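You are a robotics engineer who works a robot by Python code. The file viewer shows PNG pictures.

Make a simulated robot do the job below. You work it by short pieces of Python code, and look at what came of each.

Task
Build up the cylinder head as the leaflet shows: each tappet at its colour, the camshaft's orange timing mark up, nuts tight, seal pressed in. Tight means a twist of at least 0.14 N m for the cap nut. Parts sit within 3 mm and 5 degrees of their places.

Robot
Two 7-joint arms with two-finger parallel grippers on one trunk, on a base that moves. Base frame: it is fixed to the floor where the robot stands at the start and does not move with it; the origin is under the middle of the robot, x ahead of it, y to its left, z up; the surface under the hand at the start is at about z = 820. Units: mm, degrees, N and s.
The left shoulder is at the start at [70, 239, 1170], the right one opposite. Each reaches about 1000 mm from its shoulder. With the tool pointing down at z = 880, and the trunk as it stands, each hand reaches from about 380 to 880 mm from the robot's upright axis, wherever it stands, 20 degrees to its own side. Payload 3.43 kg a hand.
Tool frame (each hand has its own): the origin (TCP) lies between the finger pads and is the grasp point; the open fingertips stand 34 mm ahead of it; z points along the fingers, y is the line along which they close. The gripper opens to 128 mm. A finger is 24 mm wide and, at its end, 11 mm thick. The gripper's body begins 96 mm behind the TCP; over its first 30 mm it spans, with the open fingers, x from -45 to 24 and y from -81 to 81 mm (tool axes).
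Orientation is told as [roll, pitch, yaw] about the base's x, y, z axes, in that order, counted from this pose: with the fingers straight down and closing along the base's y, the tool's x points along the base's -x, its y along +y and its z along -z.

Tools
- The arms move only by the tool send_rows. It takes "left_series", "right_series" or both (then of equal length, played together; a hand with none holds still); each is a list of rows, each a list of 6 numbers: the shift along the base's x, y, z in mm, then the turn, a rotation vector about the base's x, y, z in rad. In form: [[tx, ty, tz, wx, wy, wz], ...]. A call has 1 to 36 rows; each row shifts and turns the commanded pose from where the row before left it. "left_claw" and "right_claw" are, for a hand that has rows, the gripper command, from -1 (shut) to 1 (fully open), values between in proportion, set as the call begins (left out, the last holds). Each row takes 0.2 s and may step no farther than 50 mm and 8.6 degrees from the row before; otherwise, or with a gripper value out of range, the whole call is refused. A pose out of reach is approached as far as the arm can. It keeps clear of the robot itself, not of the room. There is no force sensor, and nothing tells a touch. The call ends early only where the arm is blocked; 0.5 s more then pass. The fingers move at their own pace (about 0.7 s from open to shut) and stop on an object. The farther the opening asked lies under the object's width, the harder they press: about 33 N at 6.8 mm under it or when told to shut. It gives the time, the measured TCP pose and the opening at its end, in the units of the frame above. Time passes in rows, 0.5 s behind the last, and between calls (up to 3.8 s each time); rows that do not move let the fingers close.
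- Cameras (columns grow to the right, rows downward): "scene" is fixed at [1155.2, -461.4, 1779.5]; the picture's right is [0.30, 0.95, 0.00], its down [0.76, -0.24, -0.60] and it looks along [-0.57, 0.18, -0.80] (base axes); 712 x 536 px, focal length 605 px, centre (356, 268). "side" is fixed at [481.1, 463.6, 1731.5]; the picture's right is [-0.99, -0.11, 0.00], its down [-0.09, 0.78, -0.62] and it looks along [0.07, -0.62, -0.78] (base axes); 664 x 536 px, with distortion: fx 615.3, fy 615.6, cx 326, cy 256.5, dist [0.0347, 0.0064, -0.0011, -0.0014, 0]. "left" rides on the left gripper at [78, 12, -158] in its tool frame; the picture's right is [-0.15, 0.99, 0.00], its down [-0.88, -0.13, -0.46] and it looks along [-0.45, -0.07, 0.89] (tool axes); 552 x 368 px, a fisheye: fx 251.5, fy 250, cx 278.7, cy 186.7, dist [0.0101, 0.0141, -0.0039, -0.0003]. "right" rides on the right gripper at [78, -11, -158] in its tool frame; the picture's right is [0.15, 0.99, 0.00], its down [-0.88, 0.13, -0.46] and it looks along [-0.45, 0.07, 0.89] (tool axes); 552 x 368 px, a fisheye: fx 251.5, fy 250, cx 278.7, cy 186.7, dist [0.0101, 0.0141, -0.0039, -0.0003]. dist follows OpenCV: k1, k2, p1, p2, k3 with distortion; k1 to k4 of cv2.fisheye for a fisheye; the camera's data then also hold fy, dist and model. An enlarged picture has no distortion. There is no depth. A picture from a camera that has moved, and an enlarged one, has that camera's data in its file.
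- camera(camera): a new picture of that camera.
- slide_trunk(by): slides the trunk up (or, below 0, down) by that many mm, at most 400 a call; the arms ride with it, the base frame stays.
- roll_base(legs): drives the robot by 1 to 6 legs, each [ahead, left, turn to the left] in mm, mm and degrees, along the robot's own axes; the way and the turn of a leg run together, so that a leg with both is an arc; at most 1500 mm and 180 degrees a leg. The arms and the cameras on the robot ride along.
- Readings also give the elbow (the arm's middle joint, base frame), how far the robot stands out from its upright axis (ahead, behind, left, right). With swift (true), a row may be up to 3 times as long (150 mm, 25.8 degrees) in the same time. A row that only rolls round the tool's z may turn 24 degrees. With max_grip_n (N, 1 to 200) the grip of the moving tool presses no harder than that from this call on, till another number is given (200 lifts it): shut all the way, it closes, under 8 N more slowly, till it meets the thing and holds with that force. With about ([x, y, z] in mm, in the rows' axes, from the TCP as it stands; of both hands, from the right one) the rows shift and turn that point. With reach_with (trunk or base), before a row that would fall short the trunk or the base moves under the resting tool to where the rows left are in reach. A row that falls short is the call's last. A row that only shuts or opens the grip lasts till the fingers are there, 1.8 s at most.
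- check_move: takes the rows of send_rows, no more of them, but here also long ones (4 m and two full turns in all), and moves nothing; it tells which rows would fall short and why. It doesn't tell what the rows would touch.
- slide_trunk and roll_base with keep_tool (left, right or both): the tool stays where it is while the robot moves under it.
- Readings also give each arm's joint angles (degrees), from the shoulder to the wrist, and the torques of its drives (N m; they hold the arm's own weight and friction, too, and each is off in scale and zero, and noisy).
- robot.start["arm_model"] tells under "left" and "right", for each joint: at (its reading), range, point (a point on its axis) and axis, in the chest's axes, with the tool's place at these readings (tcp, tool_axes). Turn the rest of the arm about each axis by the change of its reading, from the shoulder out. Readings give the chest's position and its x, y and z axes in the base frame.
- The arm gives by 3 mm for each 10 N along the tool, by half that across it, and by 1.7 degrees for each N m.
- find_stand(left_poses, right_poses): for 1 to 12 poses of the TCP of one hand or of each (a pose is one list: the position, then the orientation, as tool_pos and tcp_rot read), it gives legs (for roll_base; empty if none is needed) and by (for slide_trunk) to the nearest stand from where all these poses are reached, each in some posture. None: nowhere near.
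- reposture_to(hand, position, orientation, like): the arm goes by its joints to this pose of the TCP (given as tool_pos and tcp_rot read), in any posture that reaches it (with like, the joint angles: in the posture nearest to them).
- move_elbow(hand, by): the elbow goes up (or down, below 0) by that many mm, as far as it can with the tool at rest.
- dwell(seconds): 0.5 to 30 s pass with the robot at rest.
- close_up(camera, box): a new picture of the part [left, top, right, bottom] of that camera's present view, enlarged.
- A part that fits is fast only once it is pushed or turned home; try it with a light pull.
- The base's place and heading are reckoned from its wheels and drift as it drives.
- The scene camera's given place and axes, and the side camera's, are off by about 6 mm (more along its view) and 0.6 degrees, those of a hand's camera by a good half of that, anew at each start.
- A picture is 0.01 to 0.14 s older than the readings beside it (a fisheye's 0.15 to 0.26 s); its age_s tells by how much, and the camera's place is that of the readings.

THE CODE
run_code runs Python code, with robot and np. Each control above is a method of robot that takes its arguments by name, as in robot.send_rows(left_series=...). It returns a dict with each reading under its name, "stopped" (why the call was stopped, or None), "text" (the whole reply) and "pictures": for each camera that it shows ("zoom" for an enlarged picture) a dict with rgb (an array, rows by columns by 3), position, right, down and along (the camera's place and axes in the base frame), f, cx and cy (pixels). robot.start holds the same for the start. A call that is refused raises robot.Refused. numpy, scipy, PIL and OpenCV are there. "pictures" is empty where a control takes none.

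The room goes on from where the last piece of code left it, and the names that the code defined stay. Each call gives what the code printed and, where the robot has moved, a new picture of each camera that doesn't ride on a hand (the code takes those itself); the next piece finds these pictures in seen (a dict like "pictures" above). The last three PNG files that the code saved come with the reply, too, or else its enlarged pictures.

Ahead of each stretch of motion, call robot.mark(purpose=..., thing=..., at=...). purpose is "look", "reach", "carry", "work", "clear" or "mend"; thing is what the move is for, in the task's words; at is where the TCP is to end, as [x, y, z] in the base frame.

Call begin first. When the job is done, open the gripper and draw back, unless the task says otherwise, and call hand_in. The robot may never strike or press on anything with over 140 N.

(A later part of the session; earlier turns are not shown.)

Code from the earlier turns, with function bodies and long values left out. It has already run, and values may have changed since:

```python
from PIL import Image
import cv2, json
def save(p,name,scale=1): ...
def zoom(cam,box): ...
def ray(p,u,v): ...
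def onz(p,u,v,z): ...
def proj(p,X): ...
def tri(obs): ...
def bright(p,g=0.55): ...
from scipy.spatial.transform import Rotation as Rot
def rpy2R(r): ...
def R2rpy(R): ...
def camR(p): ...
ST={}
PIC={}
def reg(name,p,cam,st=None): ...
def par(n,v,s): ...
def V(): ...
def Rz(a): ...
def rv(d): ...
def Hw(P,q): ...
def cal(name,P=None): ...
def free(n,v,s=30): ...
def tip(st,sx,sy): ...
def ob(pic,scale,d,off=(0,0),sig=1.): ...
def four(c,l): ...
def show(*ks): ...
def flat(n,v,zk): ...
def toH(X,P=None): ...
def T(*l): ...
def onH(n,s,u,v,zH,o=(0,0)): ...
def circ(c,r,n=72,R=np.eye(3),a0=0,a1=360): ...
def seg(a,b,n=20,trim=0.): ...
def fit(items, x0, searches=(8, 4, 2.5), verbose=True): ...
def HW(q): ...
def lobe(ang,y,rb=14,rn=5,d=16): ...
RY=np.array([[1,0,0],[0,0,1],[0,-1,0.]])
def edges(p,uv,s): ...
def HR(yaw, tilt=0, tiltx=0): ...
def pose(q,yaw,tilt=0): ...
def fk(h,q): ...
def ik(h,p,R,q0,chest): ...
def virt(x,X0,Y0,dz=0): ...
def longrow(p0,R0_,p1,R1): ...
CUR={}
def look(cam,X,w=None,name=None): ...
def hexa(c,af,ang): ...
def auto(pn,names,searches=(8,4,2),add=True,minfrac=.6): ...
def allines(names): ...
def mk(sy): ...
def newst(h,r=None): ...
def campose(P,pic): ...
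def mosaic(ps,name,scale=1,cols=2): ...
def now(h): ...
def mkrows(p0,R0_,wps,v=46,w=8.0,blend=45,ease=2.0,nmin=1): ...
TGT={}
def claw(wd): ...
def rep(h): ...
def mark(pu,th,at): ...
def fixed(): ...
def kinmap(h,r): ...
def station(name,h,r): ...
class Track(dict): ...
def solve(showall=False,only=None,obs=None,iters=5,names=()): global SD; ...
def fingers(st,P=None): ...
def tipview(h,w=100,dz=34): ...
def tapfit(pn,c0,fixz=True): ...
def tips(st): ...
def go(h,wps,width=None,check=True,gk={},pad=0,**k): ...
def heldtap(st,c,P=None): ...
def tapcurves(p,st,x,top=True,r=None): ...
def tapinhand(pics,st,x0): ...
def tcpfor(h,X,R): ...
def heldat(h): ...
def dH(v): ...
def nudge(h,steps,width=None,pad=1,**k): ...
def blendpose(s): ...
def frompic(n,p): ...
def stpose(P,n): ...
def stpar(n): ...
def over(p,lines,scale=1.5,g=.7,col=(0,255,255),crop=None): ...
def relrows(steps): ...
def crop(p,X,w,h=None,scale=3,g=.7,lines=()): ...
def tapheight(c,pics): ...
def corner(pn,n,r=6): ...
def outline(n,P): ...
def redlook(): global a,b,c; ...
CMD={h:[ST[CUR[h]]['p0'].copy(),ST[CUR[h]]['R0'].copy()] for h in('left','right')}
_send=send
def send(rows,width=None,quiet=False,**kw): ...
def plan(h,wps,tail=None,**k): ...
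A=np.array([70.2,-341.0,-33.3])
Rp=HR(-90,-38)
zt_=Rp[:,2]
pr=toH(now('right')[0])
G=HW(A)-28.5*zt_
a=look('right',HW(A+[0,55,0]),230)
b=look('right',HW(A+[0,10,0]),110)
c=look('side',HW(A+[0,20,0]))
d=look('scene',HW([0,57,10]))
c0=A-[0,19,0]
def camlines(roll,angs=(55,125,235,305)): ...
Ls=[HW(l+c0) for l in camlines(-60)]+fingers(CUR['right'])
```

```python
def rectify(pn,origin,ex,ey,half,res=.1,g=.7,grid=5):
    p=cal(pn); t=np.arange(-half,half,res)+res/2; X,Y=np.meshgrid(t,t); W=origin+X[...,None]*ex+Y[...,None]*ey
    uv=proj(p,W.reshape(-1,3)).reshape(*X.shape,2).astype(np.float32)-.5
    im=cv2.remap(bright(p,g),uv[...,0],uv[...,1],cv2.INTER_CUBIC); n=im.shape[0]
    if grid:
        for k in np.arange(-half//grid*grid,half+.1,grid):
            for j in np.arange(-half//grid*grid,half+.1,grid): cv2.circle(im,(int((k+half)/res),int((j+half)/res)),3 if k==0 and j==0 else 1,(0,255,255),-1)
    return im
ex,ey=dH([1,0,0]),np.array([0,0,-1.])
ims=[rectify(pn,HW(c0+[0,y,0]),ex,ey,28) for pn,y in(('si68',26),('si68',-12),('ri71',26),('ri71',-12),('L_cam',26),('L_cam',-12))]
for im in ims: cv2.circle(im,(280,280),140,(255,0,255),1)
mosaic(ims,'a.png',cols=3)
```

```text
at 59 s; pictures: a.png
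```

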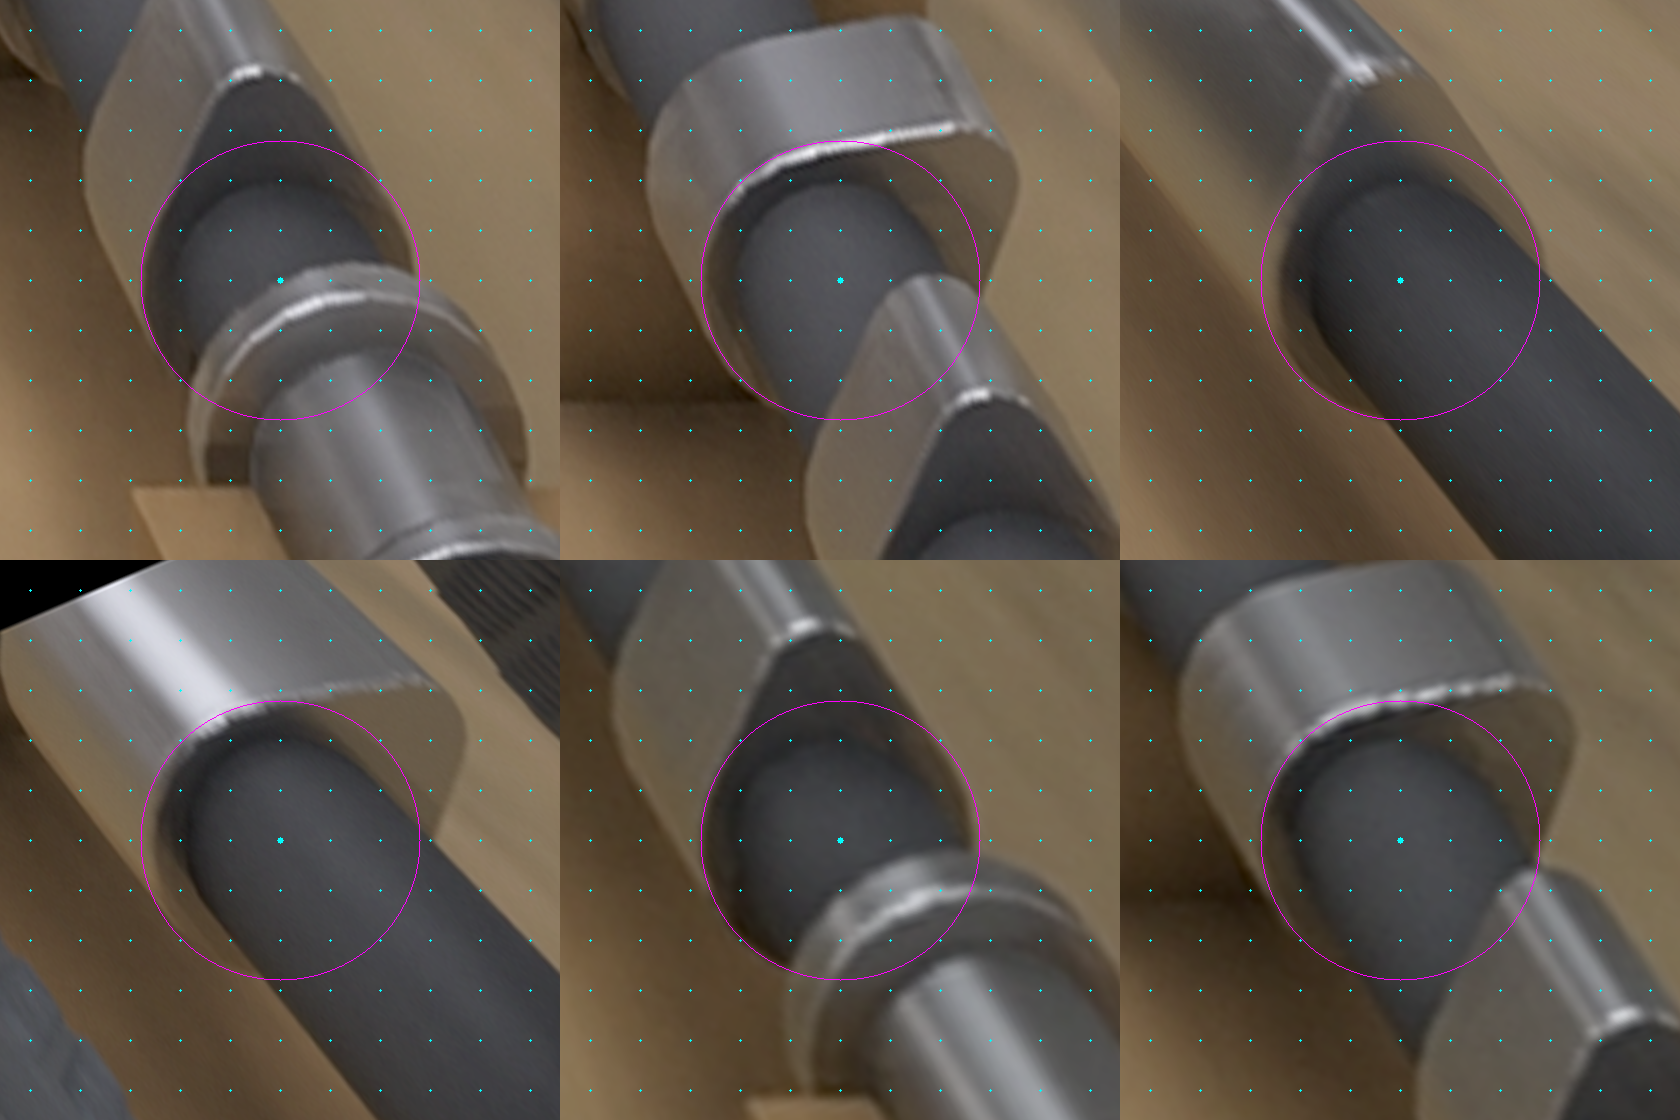

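```python
tips('R62'); ob('si72',1.4,{'tip_R62_1_1':(489,1008),'tip_R62_1_-1':(619,1138)},off=(0,772)); solve(names=('si72',))
A=np.array([70.2,-340.5,-33.2]); Rp=HR(-90,-34); zt_=Rp[:,2]; G=HW(A)-27.5*zt_
go('right',[(G-18*zt_,Rp,10),(G,Rp)],v=10,w=2.5,ease=1,tail=(3,1.5,.7))
fixed(); b=look('right',HW(A+[0,10,0]),110); c=look('side',HW(A+[0,20,0]))
def lobe(ang,y,rb=13.5,rn=5.5,d=16):
    a=np.radians(np.linspace(0,360,73)); n=np.stack([np.sin(a),np.cos(a)],1); c=d*np.array([np.sin(np.radians(ang)),np.cos(np.radians(ang))])
    q=np.where((n@c+rn>rb)[:,None],c+rn*n,rb*n); return np.stack([q[:,0],0*a+y,q[:,1]],1)
def camlines(roll,angs=(55,125,235,305)):
    L=[]
    for y,an in zip((19,-19,-95,95),angs):
        for e in (-7,7): L.append(lobe(an+roll,y+e))
    for y in (42.5,45.5,68.5,71.5): L.append(circ([0,y,0],16.5,R=RY))
    for y in (-67,-47): L.append(circ([0,y,0],12,R=RY))
    L.append(circ([0,-108,0],11,R=RY))
    for y in (134,141): L.append(circ([0,y,0],42,R=RY))
    L.append(np.array([[0,134,0],[44*np.sin(np.radians(roll)),134,44*np.cos(np.radians(roll))]]))
    return L
c0=A-[0,19,0]; Ls=[HW(l+c0) for l in camlines(-60)]+fingers(CUR['right']); p,R=now('right'); print(b,c,'axis in tool',(R.T@(HW(A)-p)).round(2))
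print(mosaic([over(cal(k),Ls,1.4) for k in(b,c)],'a.png'))
```

```text
rms 0.44 of 347 outliers [('L_cam', 'tb', [-1.1, 2.5])]
   si72 2 rms 0.13
t 61.1 R64 H [  54.26 -337.66   -9.06]  err [-0.56  2.84  1.34] rot [-0.16 -0.24  0.01] w 45.5 read-pic [-0.1 -0.   2.7] 
   q [79.6, 67.5, -90.6, 119.5, -128.5, 64.1, -28.8] tq [17.04, 3.76, 9.86, 0.9, -0.41, -0.4, -0.02] chest z 1172.2
   meas-cmd [-1.9  0.3 -0.3] [0.02 0.01 0.06]
ri74 si75 axis in tool [-2.77 -0.4  28.93]
[(0, 0), (772, 0)]
at 61 s; pictures: scene, side, a.png
```

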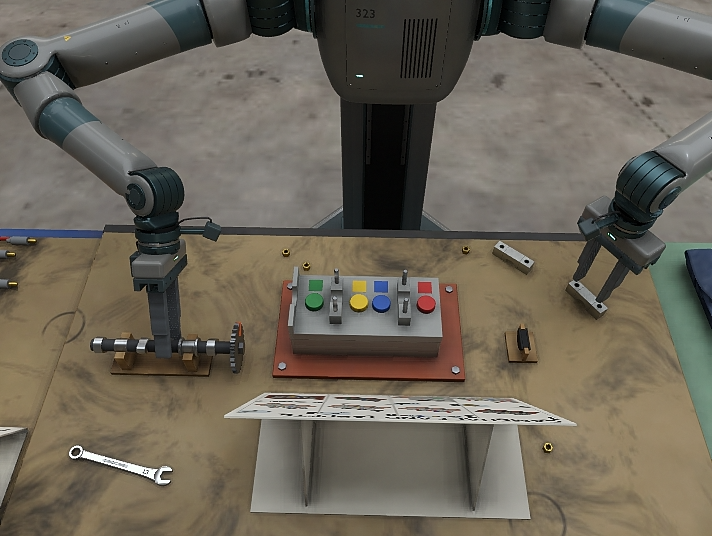

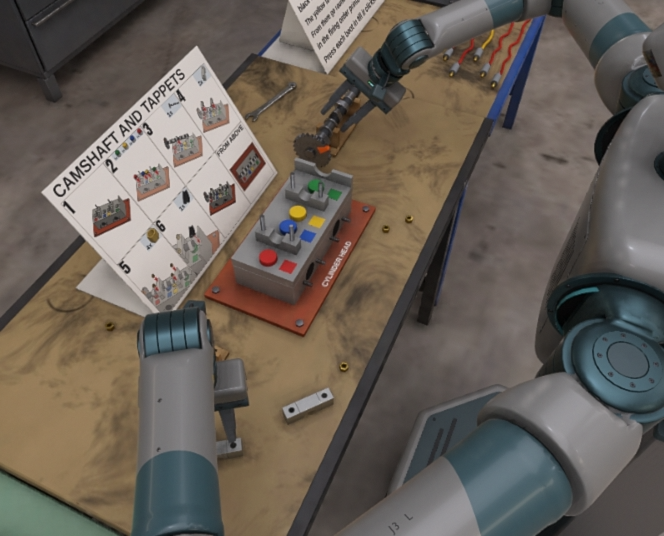

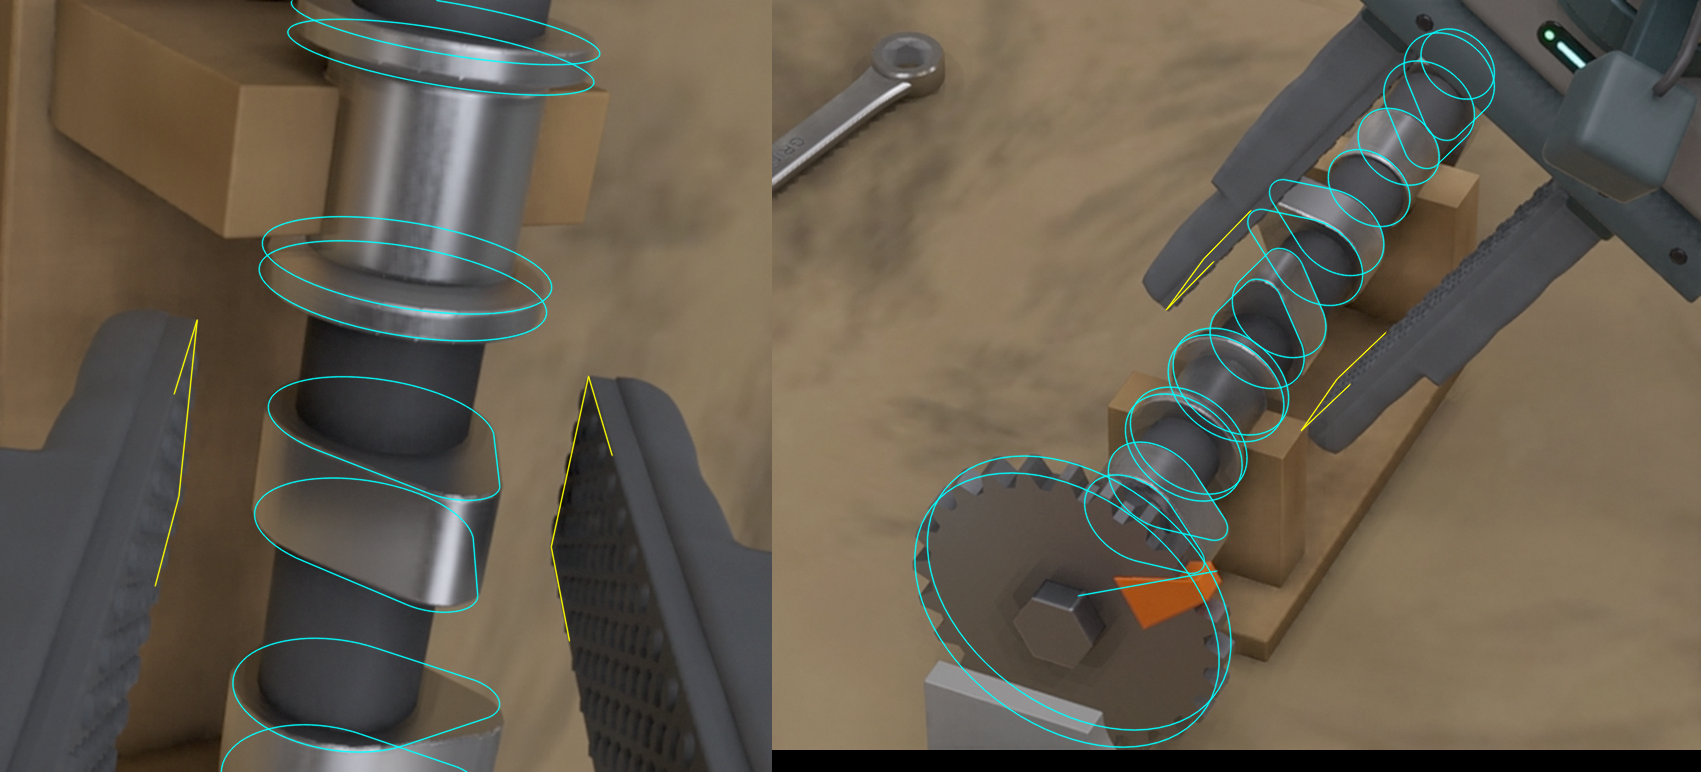

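```python
zH=Rz(V()['H'][3]).T@zt_
nudge('right',[(*(zH*1.2+[0,-.7,0]),),(*(zH*.9+[0,-.5,0]),)],pad=0)
tq0=ST[CUR['right']]['tq'].copy()
send({'right':[[0.]*6]},{'right':0})
fixed(); a1=look('right',HW(A+[0,60,0]),230); ST_grip=CUR['right']
mark('carry','camshaft',HW([12,19,49]))
nudge('right',[(0,0,2),(0,0,4),(0,0,4),(0,0,2)],pad=0)
fixed(); a2=look('right',HW(A+[0,60,12]),230); c=look('scene',HW(A+[0,0,12]),170); print(a1,a2,c)
mosaic([over(cal(a1),[HW(l+c0) for l in camlines(-60)],1.1),over(cal(a2),[HW(l+c0+[0,0,12]) for l in camlines(-60)],1.1),over(cal(c),[HW(l+c0+[0,0,12]) for l in camlines(-60)],1.1)],'a.png',cols=3)
```

```text
t 61.9 R66 H [  55.11 -339.19  -10.56]  err [-0.32 -0.33  0.25] rot [-0.   -0.06 -0.06] w 45.5 read-pic [-0.1  0.2  1.3] 
   q [79.4, 67.5, -90.6, 119.2, -128.6, 63.8, -29.1] tq [16.94, 4.36, 9.13, 0.88, -0.43, -0.46, -0.05] chest z 1172.2
   meas-cmd [-2.2  0.  -0.1] [ 0.01 -0.04  0.  ]
t 62.4 R68 H [  55.25 -339.41  -10.54]  err [-0.19 -0.55  0.26] rot [-0.01 -0.06 -0.06] w 27.8 read-pic [0.  0.1 1.3] 
   q [79.4, 67.6, -90.6, 119.2, -128.6, 63.8, -29.1] tq [17.54, 3.73, 9.28, 1.09, -0.22, -0.24, -0.03] chest z 1172.2
   meas-cmd [-2.  -0.2 -0. ] [ 0.01 -0.05  0.  ]
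t 63.7 R70 H [  56.66 -340.46   -3.04]  err [ 1.41 -1.05 -4.49] rot [-0.33  0.52  0.13] w 27.8 read-pic [ 0.9 -2.   1.7] 
   q [80.4, 67.4, -90.1, 119.2, -127.1, 65.1, -30.0] tq [25.41, 2.61, 15.36, 1.36, -1.68, -1.43, 0.1] chest z 1171.0
   meas-cmd [-0.6 -1.3 -4.5] [-0.32  0.47  0.13]
ri76 ri77 sc78
at 64 s; pictures: scene, side, a.png
```

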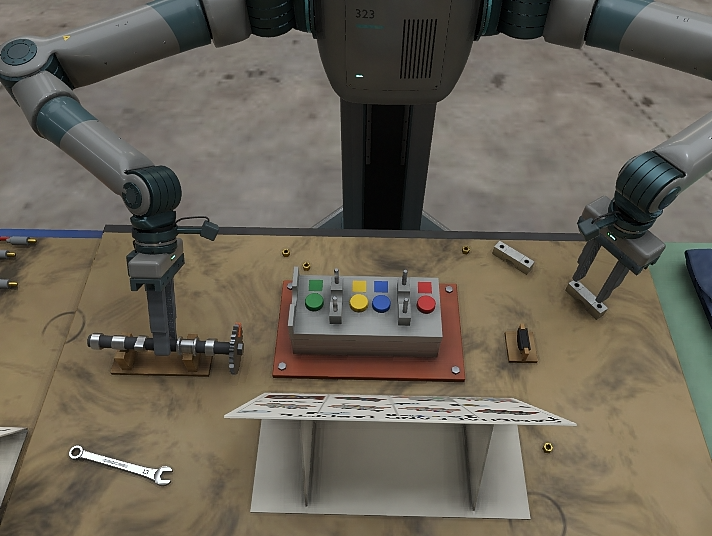

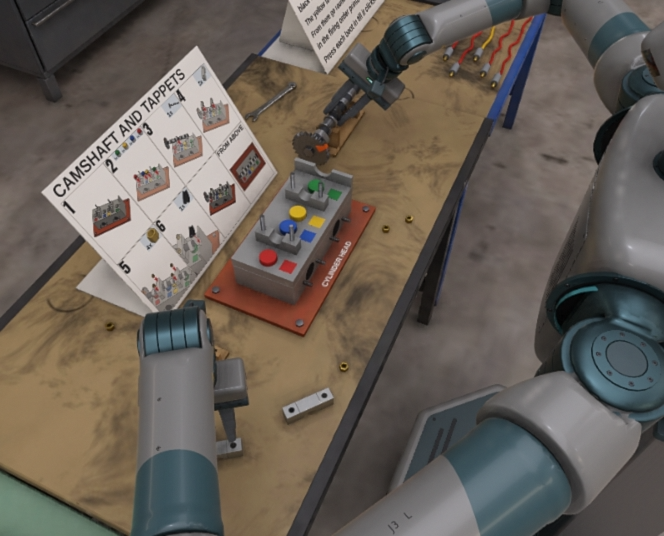

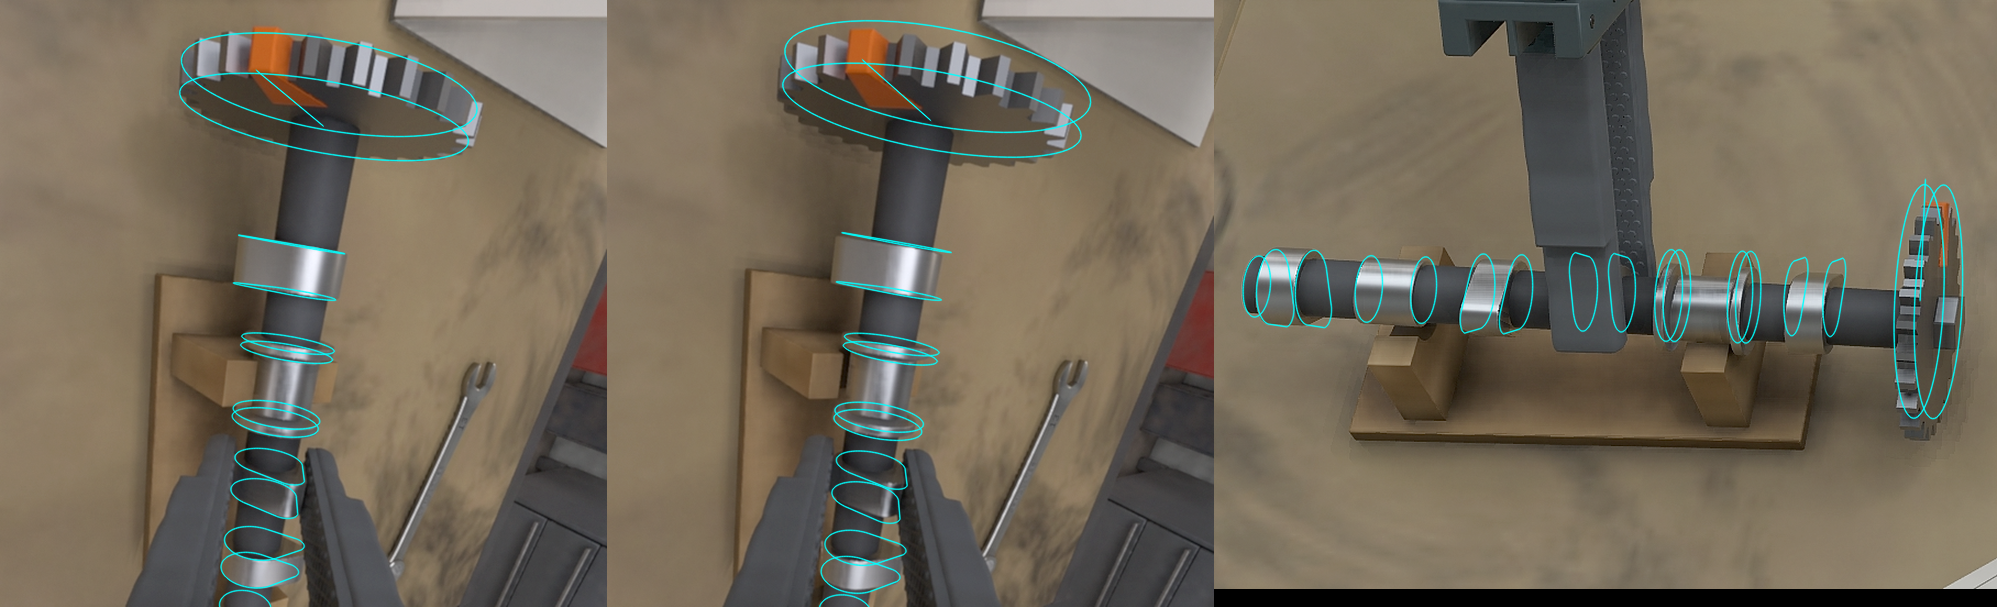

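```python
def camT(x):
    # x: centre (H frame), yaw, pitch (sprocket end up), roll
    R=Rz(x[3])@rv([x[4],0,0])@rv([0,x[5],0]); return HW(x[:3]),Rz(V()['H'][3])@R
GEO=dict(r=10.5,c=[42.5,45.5,68.5,71.5],rc=16.5,mk=[20.5,8,43.5,3,133,142])
SEC=[(-85,-70),(-44,-29),(-9,9),(29,40),(74,85),(105,128)]
def camcurves(p,o,R,secs,arcs,markf=None,G=None):
    G=G or GEO; c=R.T@(p['position']-o); d=np.hypot(c[0],c[2]); th=np.arctan2(c[2],c[0]); L=[]
    for i in secs:
        for s in(1,-1):
            a=th+s*np.arccos(G['r']/d); L.append(seg([G['r']*np.cos(a),SEC[i][0],G['r']*np.sin(a)],[G['r']*np.cos(a),SEC[i][1],G['r']*np.sin(a)],16))
    for i in arcs:
        a=th+np.radians(np.linspace(-55,55,24)); L.append(np.stack([G['rc']*np.cos(a),0*a+G['c'][i],G['rc']*np.sin(a)],1))
    if markf is not None:
        m=G['mk']; y=m[4+markf]
        for s in(1,-1): L.append(seg([s*m[1],y,m[0]],[s*m[3],y,m[2]],16,.15))
        L.append(seg([-m[1],y,m[0]],[m[1],y,m[0]],12,.15))
    return [o+l@R.T for l in L]
x_rest=np.r_[c0,0,0,-60.]
ims=[]
o,R=camT(x_rest)
for pn,y in(('si68',142),('si75',142),('ri70',133)):
    im=rectify(pn,o+R@[0,y,25],R[:,0],-R[:,2],28); ims.append(im)
ex=R[:,1]
for pn in('sc69','ri74'):
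    v=cal(pn)['position']-o; v-=ex*(v@ex); v/=np.linalg.norm(v); ims.append(rectify(pn,o+ex*57+v*16.5,ex,np.cross(v,ex),28))
mosaic(ims,'a.png',cols=3)
```

```text
at 64 s; pictures: a.png
```

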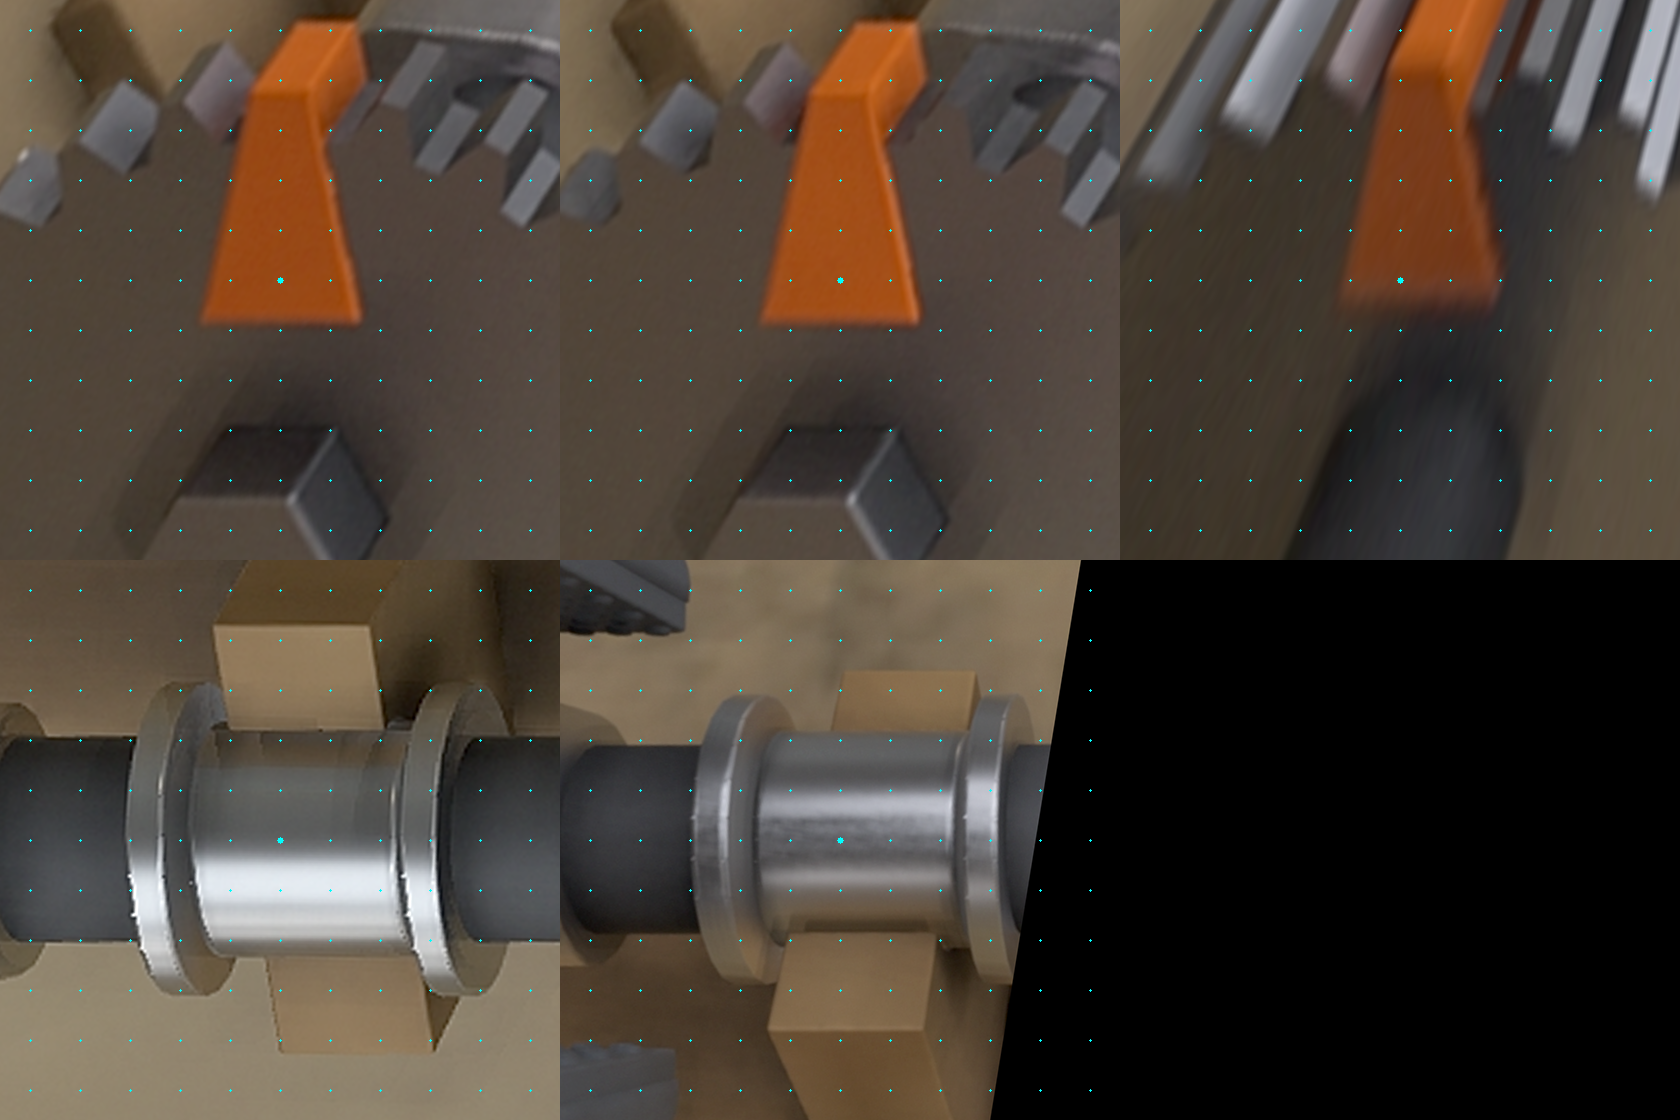

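```python
GEO.update(c=[41.7,45,69,72.3],rc=16.,mk=[20.7,8,43.5,3,133,142])
def camfit(spec,x0,searches=(8,4,2),name='a.png',scale=1.1):
    its=[(cal(n),lambda x,p=cal(n),a=a:camcurves(p,*camT(x),*a)) for n,*a in spec]
    x=fit(its,x0,searches)
    if name: mosaic([over(p,f(x),scale) for p,f in its],name,cols=2 if len(its)>3 else 3)
    return x
print('rest'); xr=camfit([('cam',range(6),[0,1,2,3]),('sc69',range(5),[0,1,2,3]),('si68',[1,2],[],1)],x_rest,(4,2),None)
fixed(); newst('right'); a=look('right',HW(A+[0,60,7]),230); c=look('scene',HW(A+[0,0,7]),170); d=look('side',HW(A+[0,40,7]))
x=camfit([(a,[3,4,5],[0,3],0),(c,[0,1,3,4,5],[0,1,2,3]),(d,[],[],1)],xr+[1,-1,7,0,-2,0])
def camintool(x):
    o,R=camT(x); p,Rt=now('right'); return Rt.T@(o+R@[0,19,0]-p),Rt.T@R
g,Rg=camintool(x); print('lobe in tool',g.round(2),'axis in tool',Rg[:,1].round(4),'mark dir',Rg[:,2].round(3))
```

```text
rest
  fit [ 7.0030e+01 -3.5959e+02 -3.3600e+01  2.0000e-02 -2.0000e-02 -5.8940e+01] n 640 med 0.23
  fit [  71.51 -360.19  -24.74   -0.9    -2.22  -59.5 ] n 486 med 0.34
too large, shrunk (2120, 607)
lobe in tool [-0.57  0.11 27.07] axis in tool [ 0.9994 -0.0025  0.0345] mark dir [ 0.03  -0.434 -0.901]
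at 64 s; pictures: a.png
```

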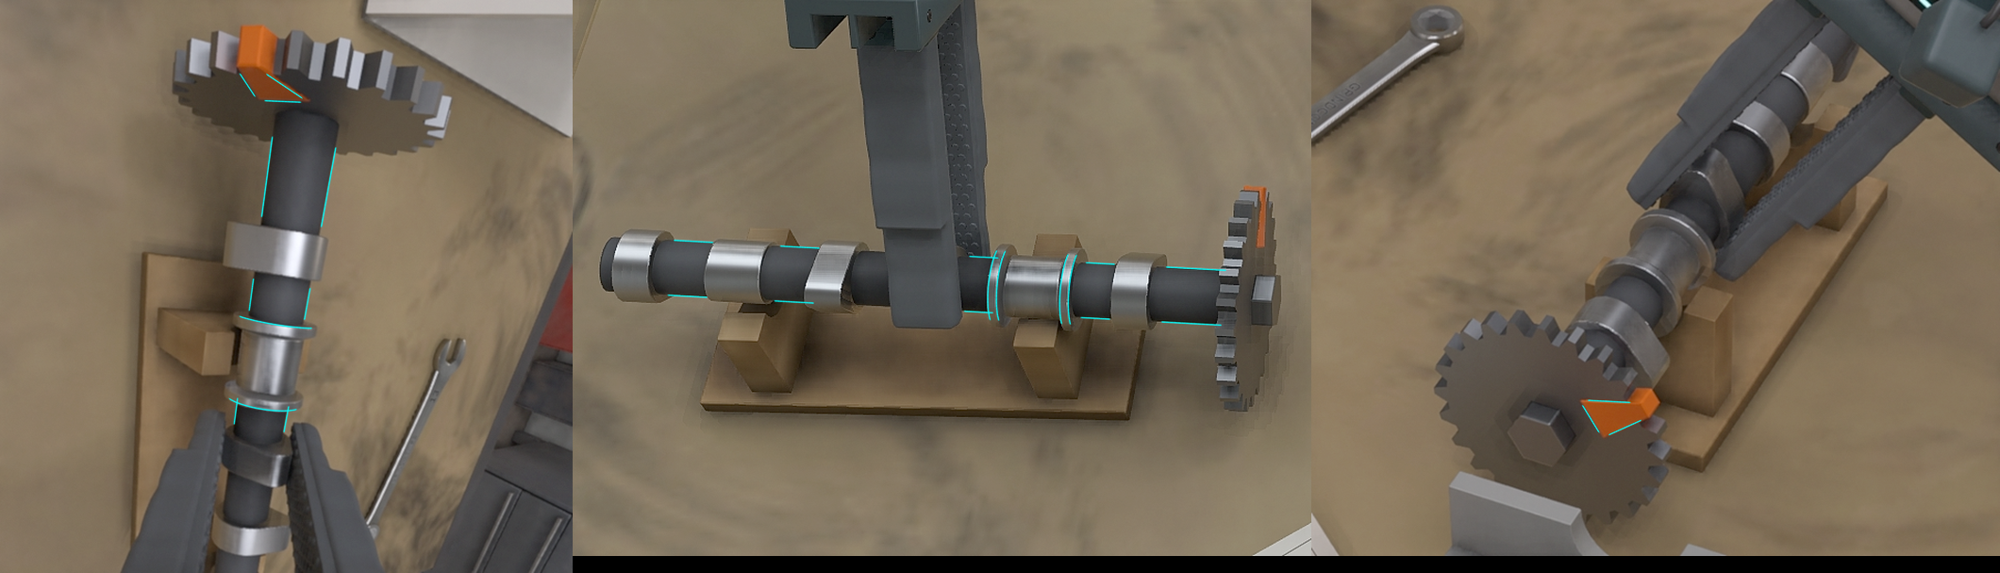

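```python
last=robot.dwell(seconds=1.5); newst('right'); newst('left'); rep('right'); fixed()
a=look('right',HW(A+[0,60,7]),230); c=look('scene',HW(A+[0,0,7]),170); d=look('side',HW(A+[0,40,7]))
x=camfit([(a,[3,4,5],[0,3],0),(c,[0,1,4,5],[0,1,2,3]),(d,[],[],1)],x,name=None)
g,Rg=camintool(x); print('lobe in tool',g.round(2),'axis in tool',Rg[:,1].round(4),'mark dir',Rg[:,2].round(3))
```

```text
t 65.2 R72 H [  56.92 -340.35   -2.67]  err [ 1.68 -0.94 -4.13] rot [-0.32  0.5   0.24] w 27.8 read-pic [ 1.  -2.   1.7] 
   q [80.4, 67.4, -90.1, 119.1, -127.0, 65.1, -30.2] tq [24.55, 3.25, 14.96, 1.25, -1.66, -1.44, 0.14] chest z 1171.1
  fit [  71.77 -360.    -24.23   -0.82   -2.28  -58.98] n 454 med 0.31
lobe in tool [-0.52  0.15 26.96] axis in tool [ 0.9994 -0.0028  0.0358] mark dir [ 0.031 -0.425 -0.905]
at 65 s; pictures: scene, side, 346_zoom.png, 347_zoom.png, 348_zoom.png
```

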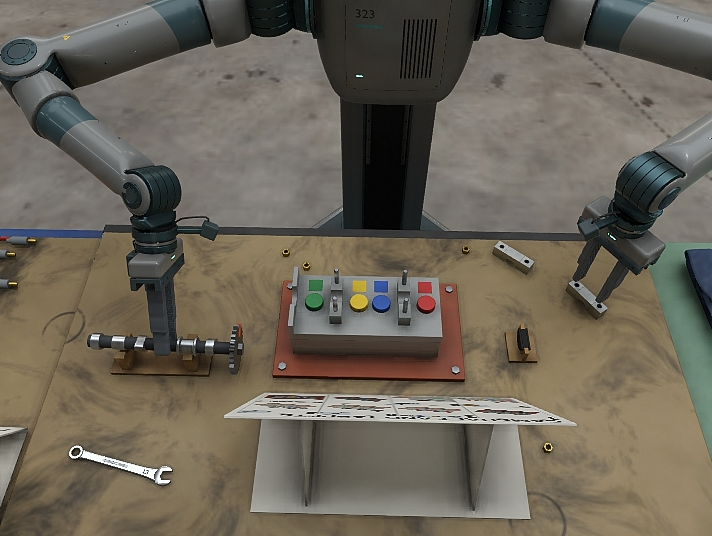

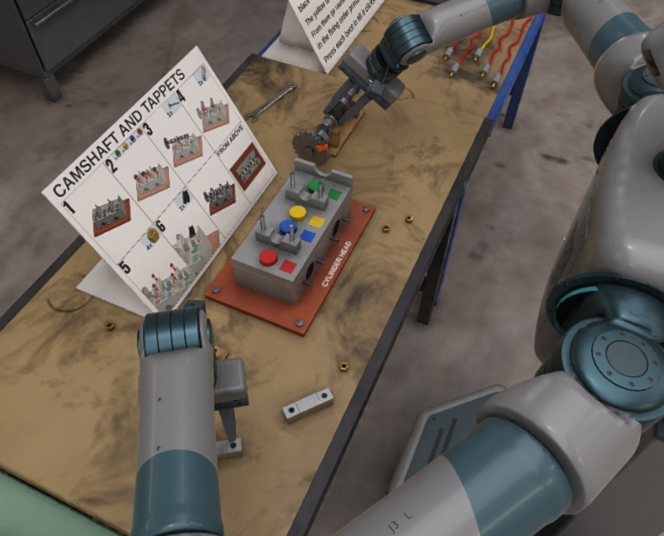

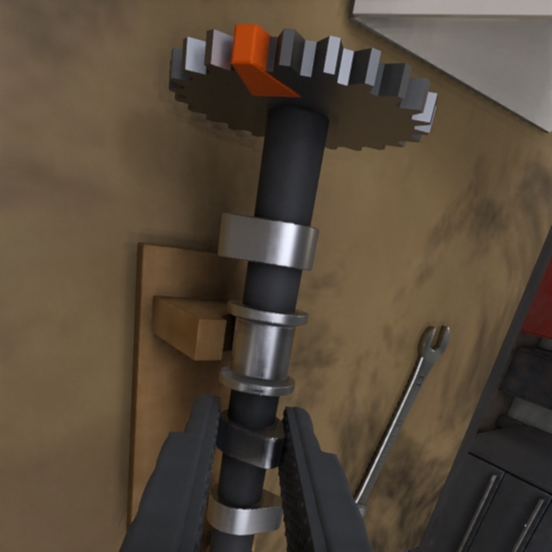

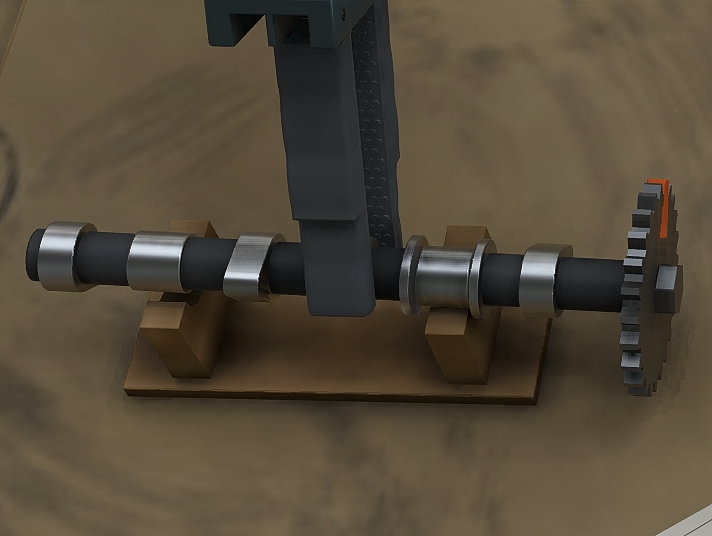

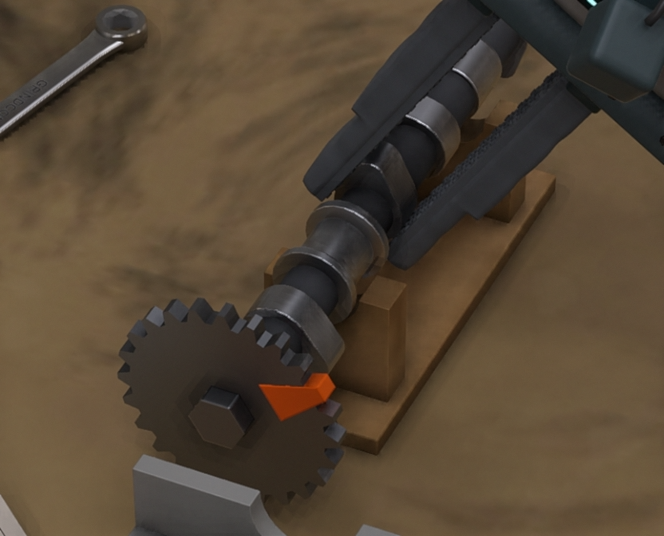

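```python
nudge('right',[(-.6,0,2),(-.8,0,3.5),(-.6,0,3.5),(0,0,2),(0,0,1)],pad=0)
def camlook(x,secs=(0,1,4,5),name=None,side=True):
    fixed(); o,R=camT(x)
    a=look('right',o+R@[0,79,0],230); c=look('scene',o+R@[0,19,0],170); d=look('side',o+R@[0,70,0])
    x=camfit([(a,[3,4,5],[0,3],0),(c,list(secs),[0,1,2,3])]+([(d,[],[],1)] if side else []),x,(10,5,2),name=name,scale=1.)
    g,Rg=camintool(x); print('lobe in tool',g.round(2),'axis in tool',Rg[:,1].round(4),'mark dir',Rg[:,2].round(3)); return x,g,Rg
def campred(g,Rg):
    p,Rt=now('right'); R=Rt@Rg; o=p+Rt@g-R@[0,19,0]; Rh=Rz(-V()['H'][3])@R
    e=Rot.from_matrix(Rh).as_euler('ZXY',degrees=True); return np.r_[toH(o),e]
x,g,Rg=camlook(campred(g,Rg),name='a.png')
```

```text
t 67.1 R75 H [  53.28 -340.13   12.83]  err [-1.64  0.22  3.5 ] rot [ 0.1  -0.25 -0.12] w 27.8 read-pic [ 0.6 -0.9  0.5] 
   q [81.6, 68.0, -89.1, 120.2, -125.4, 66.5, -30.5] tq [23.97, 3.13, 15.01, 1.34, -1.51, -1.18, 0.13] chest z 1171.1
   meas-cmd [-1.9 -0.9 -0.7] [-0.2   0.2   0.11]
  fit [  68.31 -359.82   -9.09   -1.09   -2.29  -58.75] n 453 med 0.31
lobe in tool [-0.58  0.05 27.41] axis in tool [ 0.9992 -0.0019  0.0388] mark dir [ 0.034 -0.417 -0.908]
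at 67 s; pictures: scene, side, a.png
```

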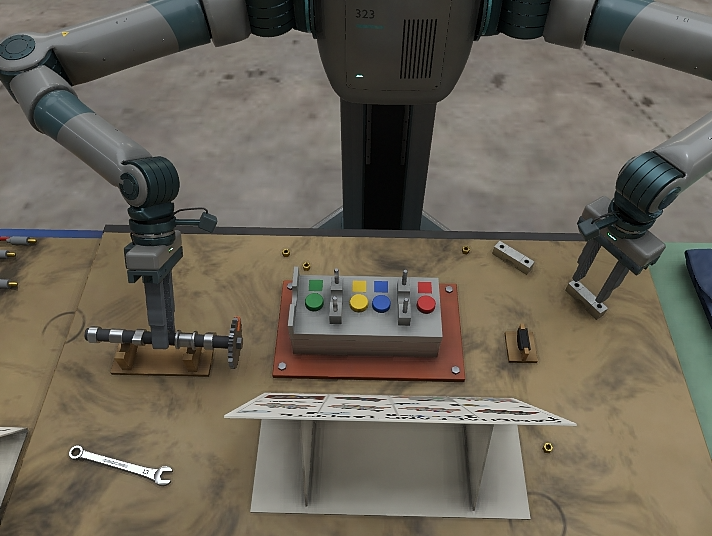

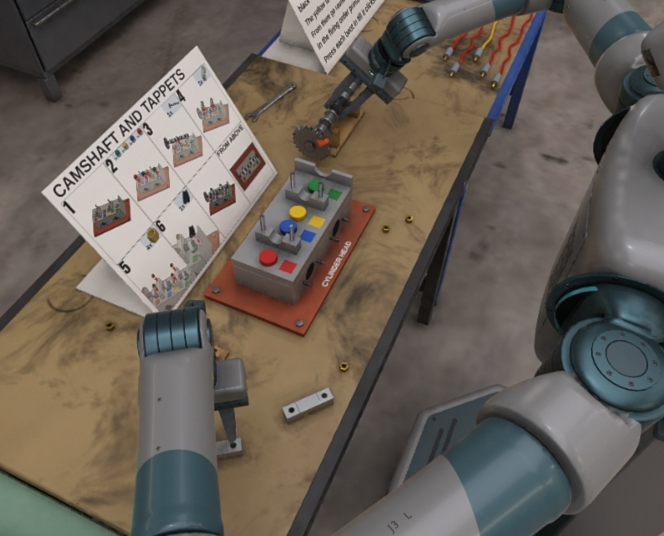

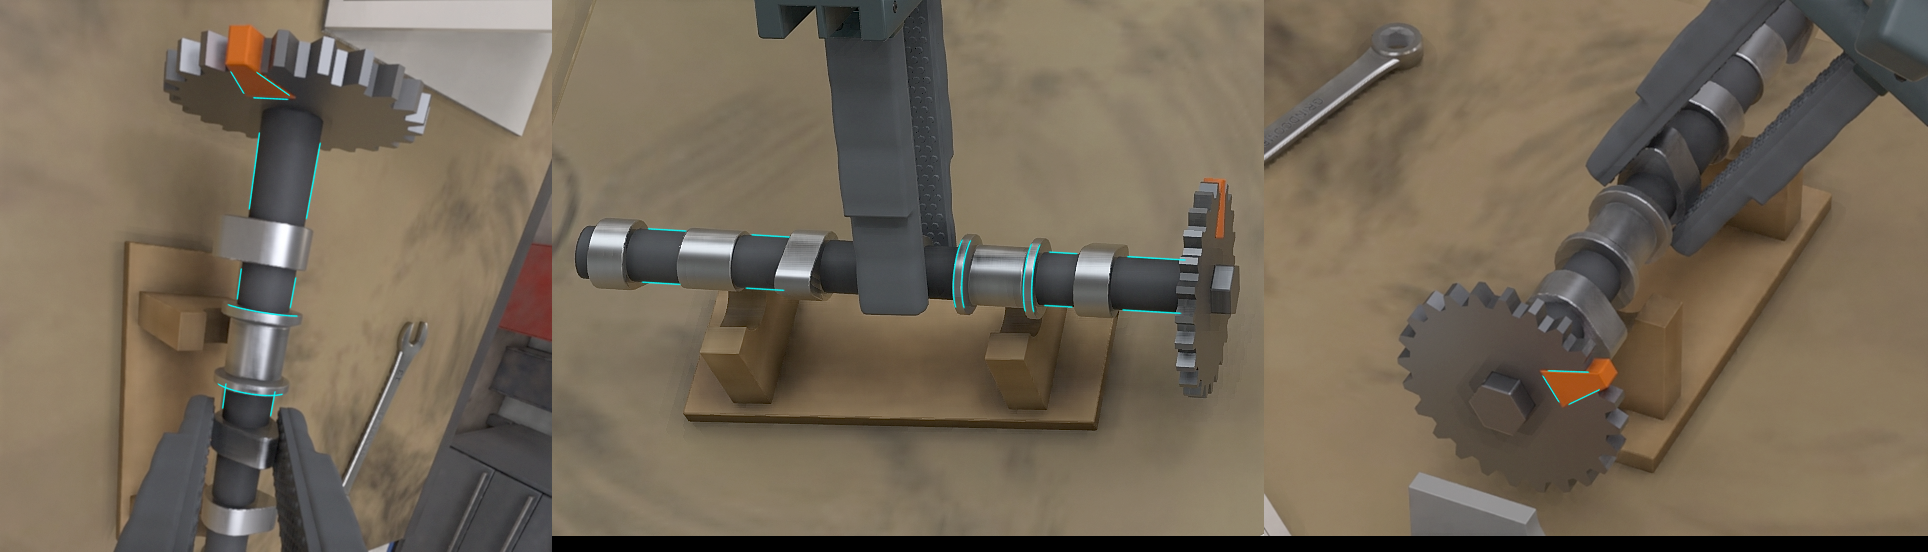

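```python
def camtool(xc):
    o,R=camT(np.array(xc,float)); Rt=R@Rg.T; return o+R@[0,19,0]-Rt@g,Rt
p1,R1=camtool([55,-352,112,0,0,0]); print(toH(p1),R2rpy(Rz(-V()['H'][3])@R1))
pm,Rm=camtool([66,-359,35,-.5,-1,-42])
go('right',[(pm,Rm,20),(p1,R1)],v=16,w=5.5,ease=2.5)
x,g,Rg=camlook(campred(g,Rg),name='a.png')
```

```text
[  66.39553358 -333.48864154  136.93352175] [-24.68854079   1.97498871 -91.02828265]
t 70.9 R77 H [  68.55 -334.17  138.34]  err [ 2.16 -0.69  1.41] rot [ 0.34 -0.38  0.14] w 27.8 read-pic [ 1.  -0.7  1.8] 
   q [104.1, 40.0, -103.0, 65.1, -66.0, 111.9, -63.1] tq [33.31, -3.56, 11.32, -1.12, 1.06, 1.42, -0.07] chest z 1169.0
   meas-cmd [ 0.6 -1.9  0.4] [ 0.18 -0.18  0.32]
  fit [  54.67 -351.79  109.65    0.6    -2.1    -5.6 ] n 270 med 0.89
lobe in tool [-0.04 -0.75 32.61] axis in tool [0.9967 0.0082 0.0809] mark dir [ 0.074 -0.498 -0.864]
at 71 s; pictures: scene, side, a.png
```

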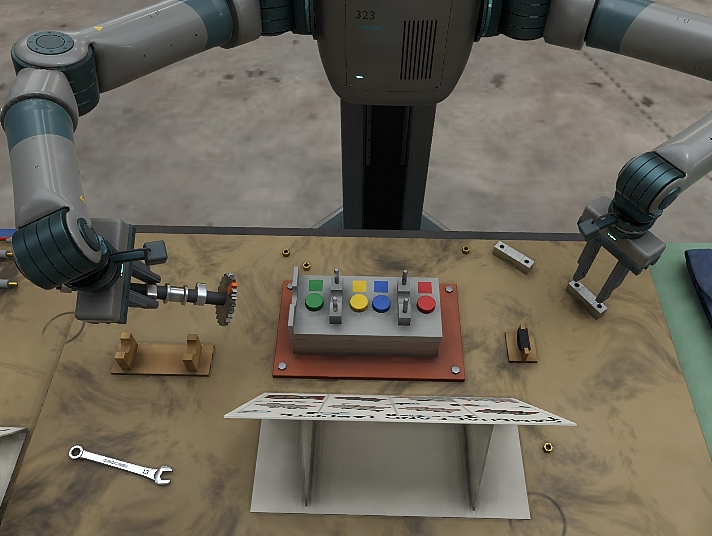

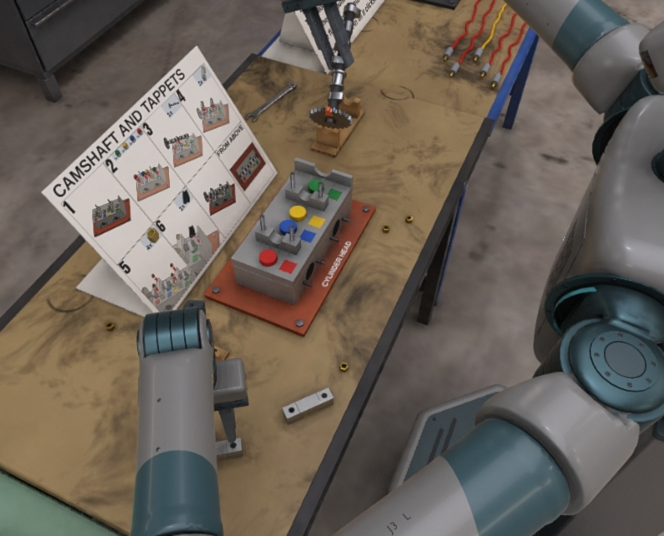

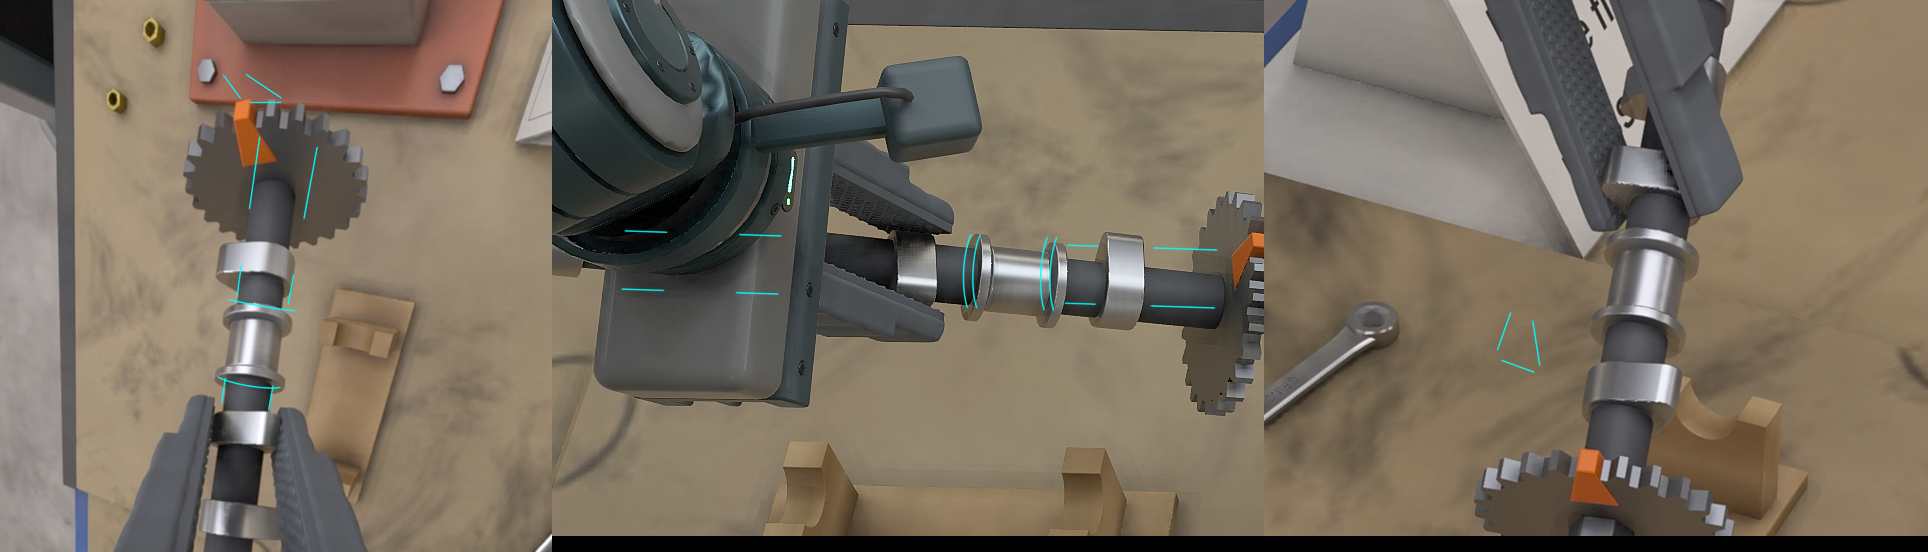

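```python
g_old,Rg_old=np.array([-0.58,0.05,27.4]),None
R_=np.array([[0,0.9992,0.034],[0,-0.0019,-0.417],[0,0.0388,-0.908]]); R_[:,0]=np.cross(R_[:,1],R_[:,2]); U,_,Vt=np.linalg.svd(R_); Rg_old=U@Vt
names=list(PIC)[-3:]; print(names)
Xm,e=tri([(cal(names[0]),243,106),(cal(names[2]),1590-1264,455)]); p,Rt=now('right'); print('mark top',toH(Xm),e,Rt.T@(Xm-p))
m0=g_old+Rg_old@[0,137.5-19,43.5]; m1=Rt.T@(Xm-p); print(m0,np.linalg.norm(m0-g_old),np.linalg.norm(m1-g_old))
ang=np.degrees(np.arctan2(m1[2]-g_old[2],m1[0]-g_old[0])-np.arctan2(m0[2]-g_old[2],m0[0]-g_old[0])); print('slip',ang)
g=g_old; Rg=rv([0,-ang,0])@Rg_old
x=campred(g,Rg); print(x.round(1)); fixed(); newst('right'); o,R=camT(x)
a=look('right',o+R@[0,70,0],190); c=look('scene',o+R@[0,70,0],150); d=look('side',o+R@[0,70,0],130); e=look('side',o+R@[0,19,0])
x=camfit([(a,[3,4,5],[0,3],0),(c,[3,4,5],[0,1,2,3],0),(d,[3,4,5],[],1)],x,(12,6,3,2),name='a.png',scale=1.)
g,Rg=camintool(x); print('lobe in tool',g.round(2),'axis in tool',Rg[:,1].round(4),'mark dir',Rg[:,2].round(3))
b=tipview('right',92,28); mosaic([over(cal(b),[],1.3),over(cal(e),[],1.3)],'b.png')
```

```text
['ri88', 'sc89', 'si90']
mark top [  28.47453742 -212.07286797   96.14436662] [0.8, 0.8] [119.66446223 -18.84624693  60.17244443]
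[119.32097426 -18.33063708  -7.5343463 ] 126.23192939981551 126.05487677350517
slip 31.489592494307217
[  61.5 -349.8  122.3   14.2  -28.1    3.2]
  fit [  60.38 -350.51  119.87   13.65  -27.57    2.11] n 560 med 0.43
lobe in tool [-1.26  0.14 29.82] axis in tool [0.8387 0.002  0.5447] mark dir [ 0.492 -0.43  -0.757]
at 71 s; pictures: a.png, b.png
```

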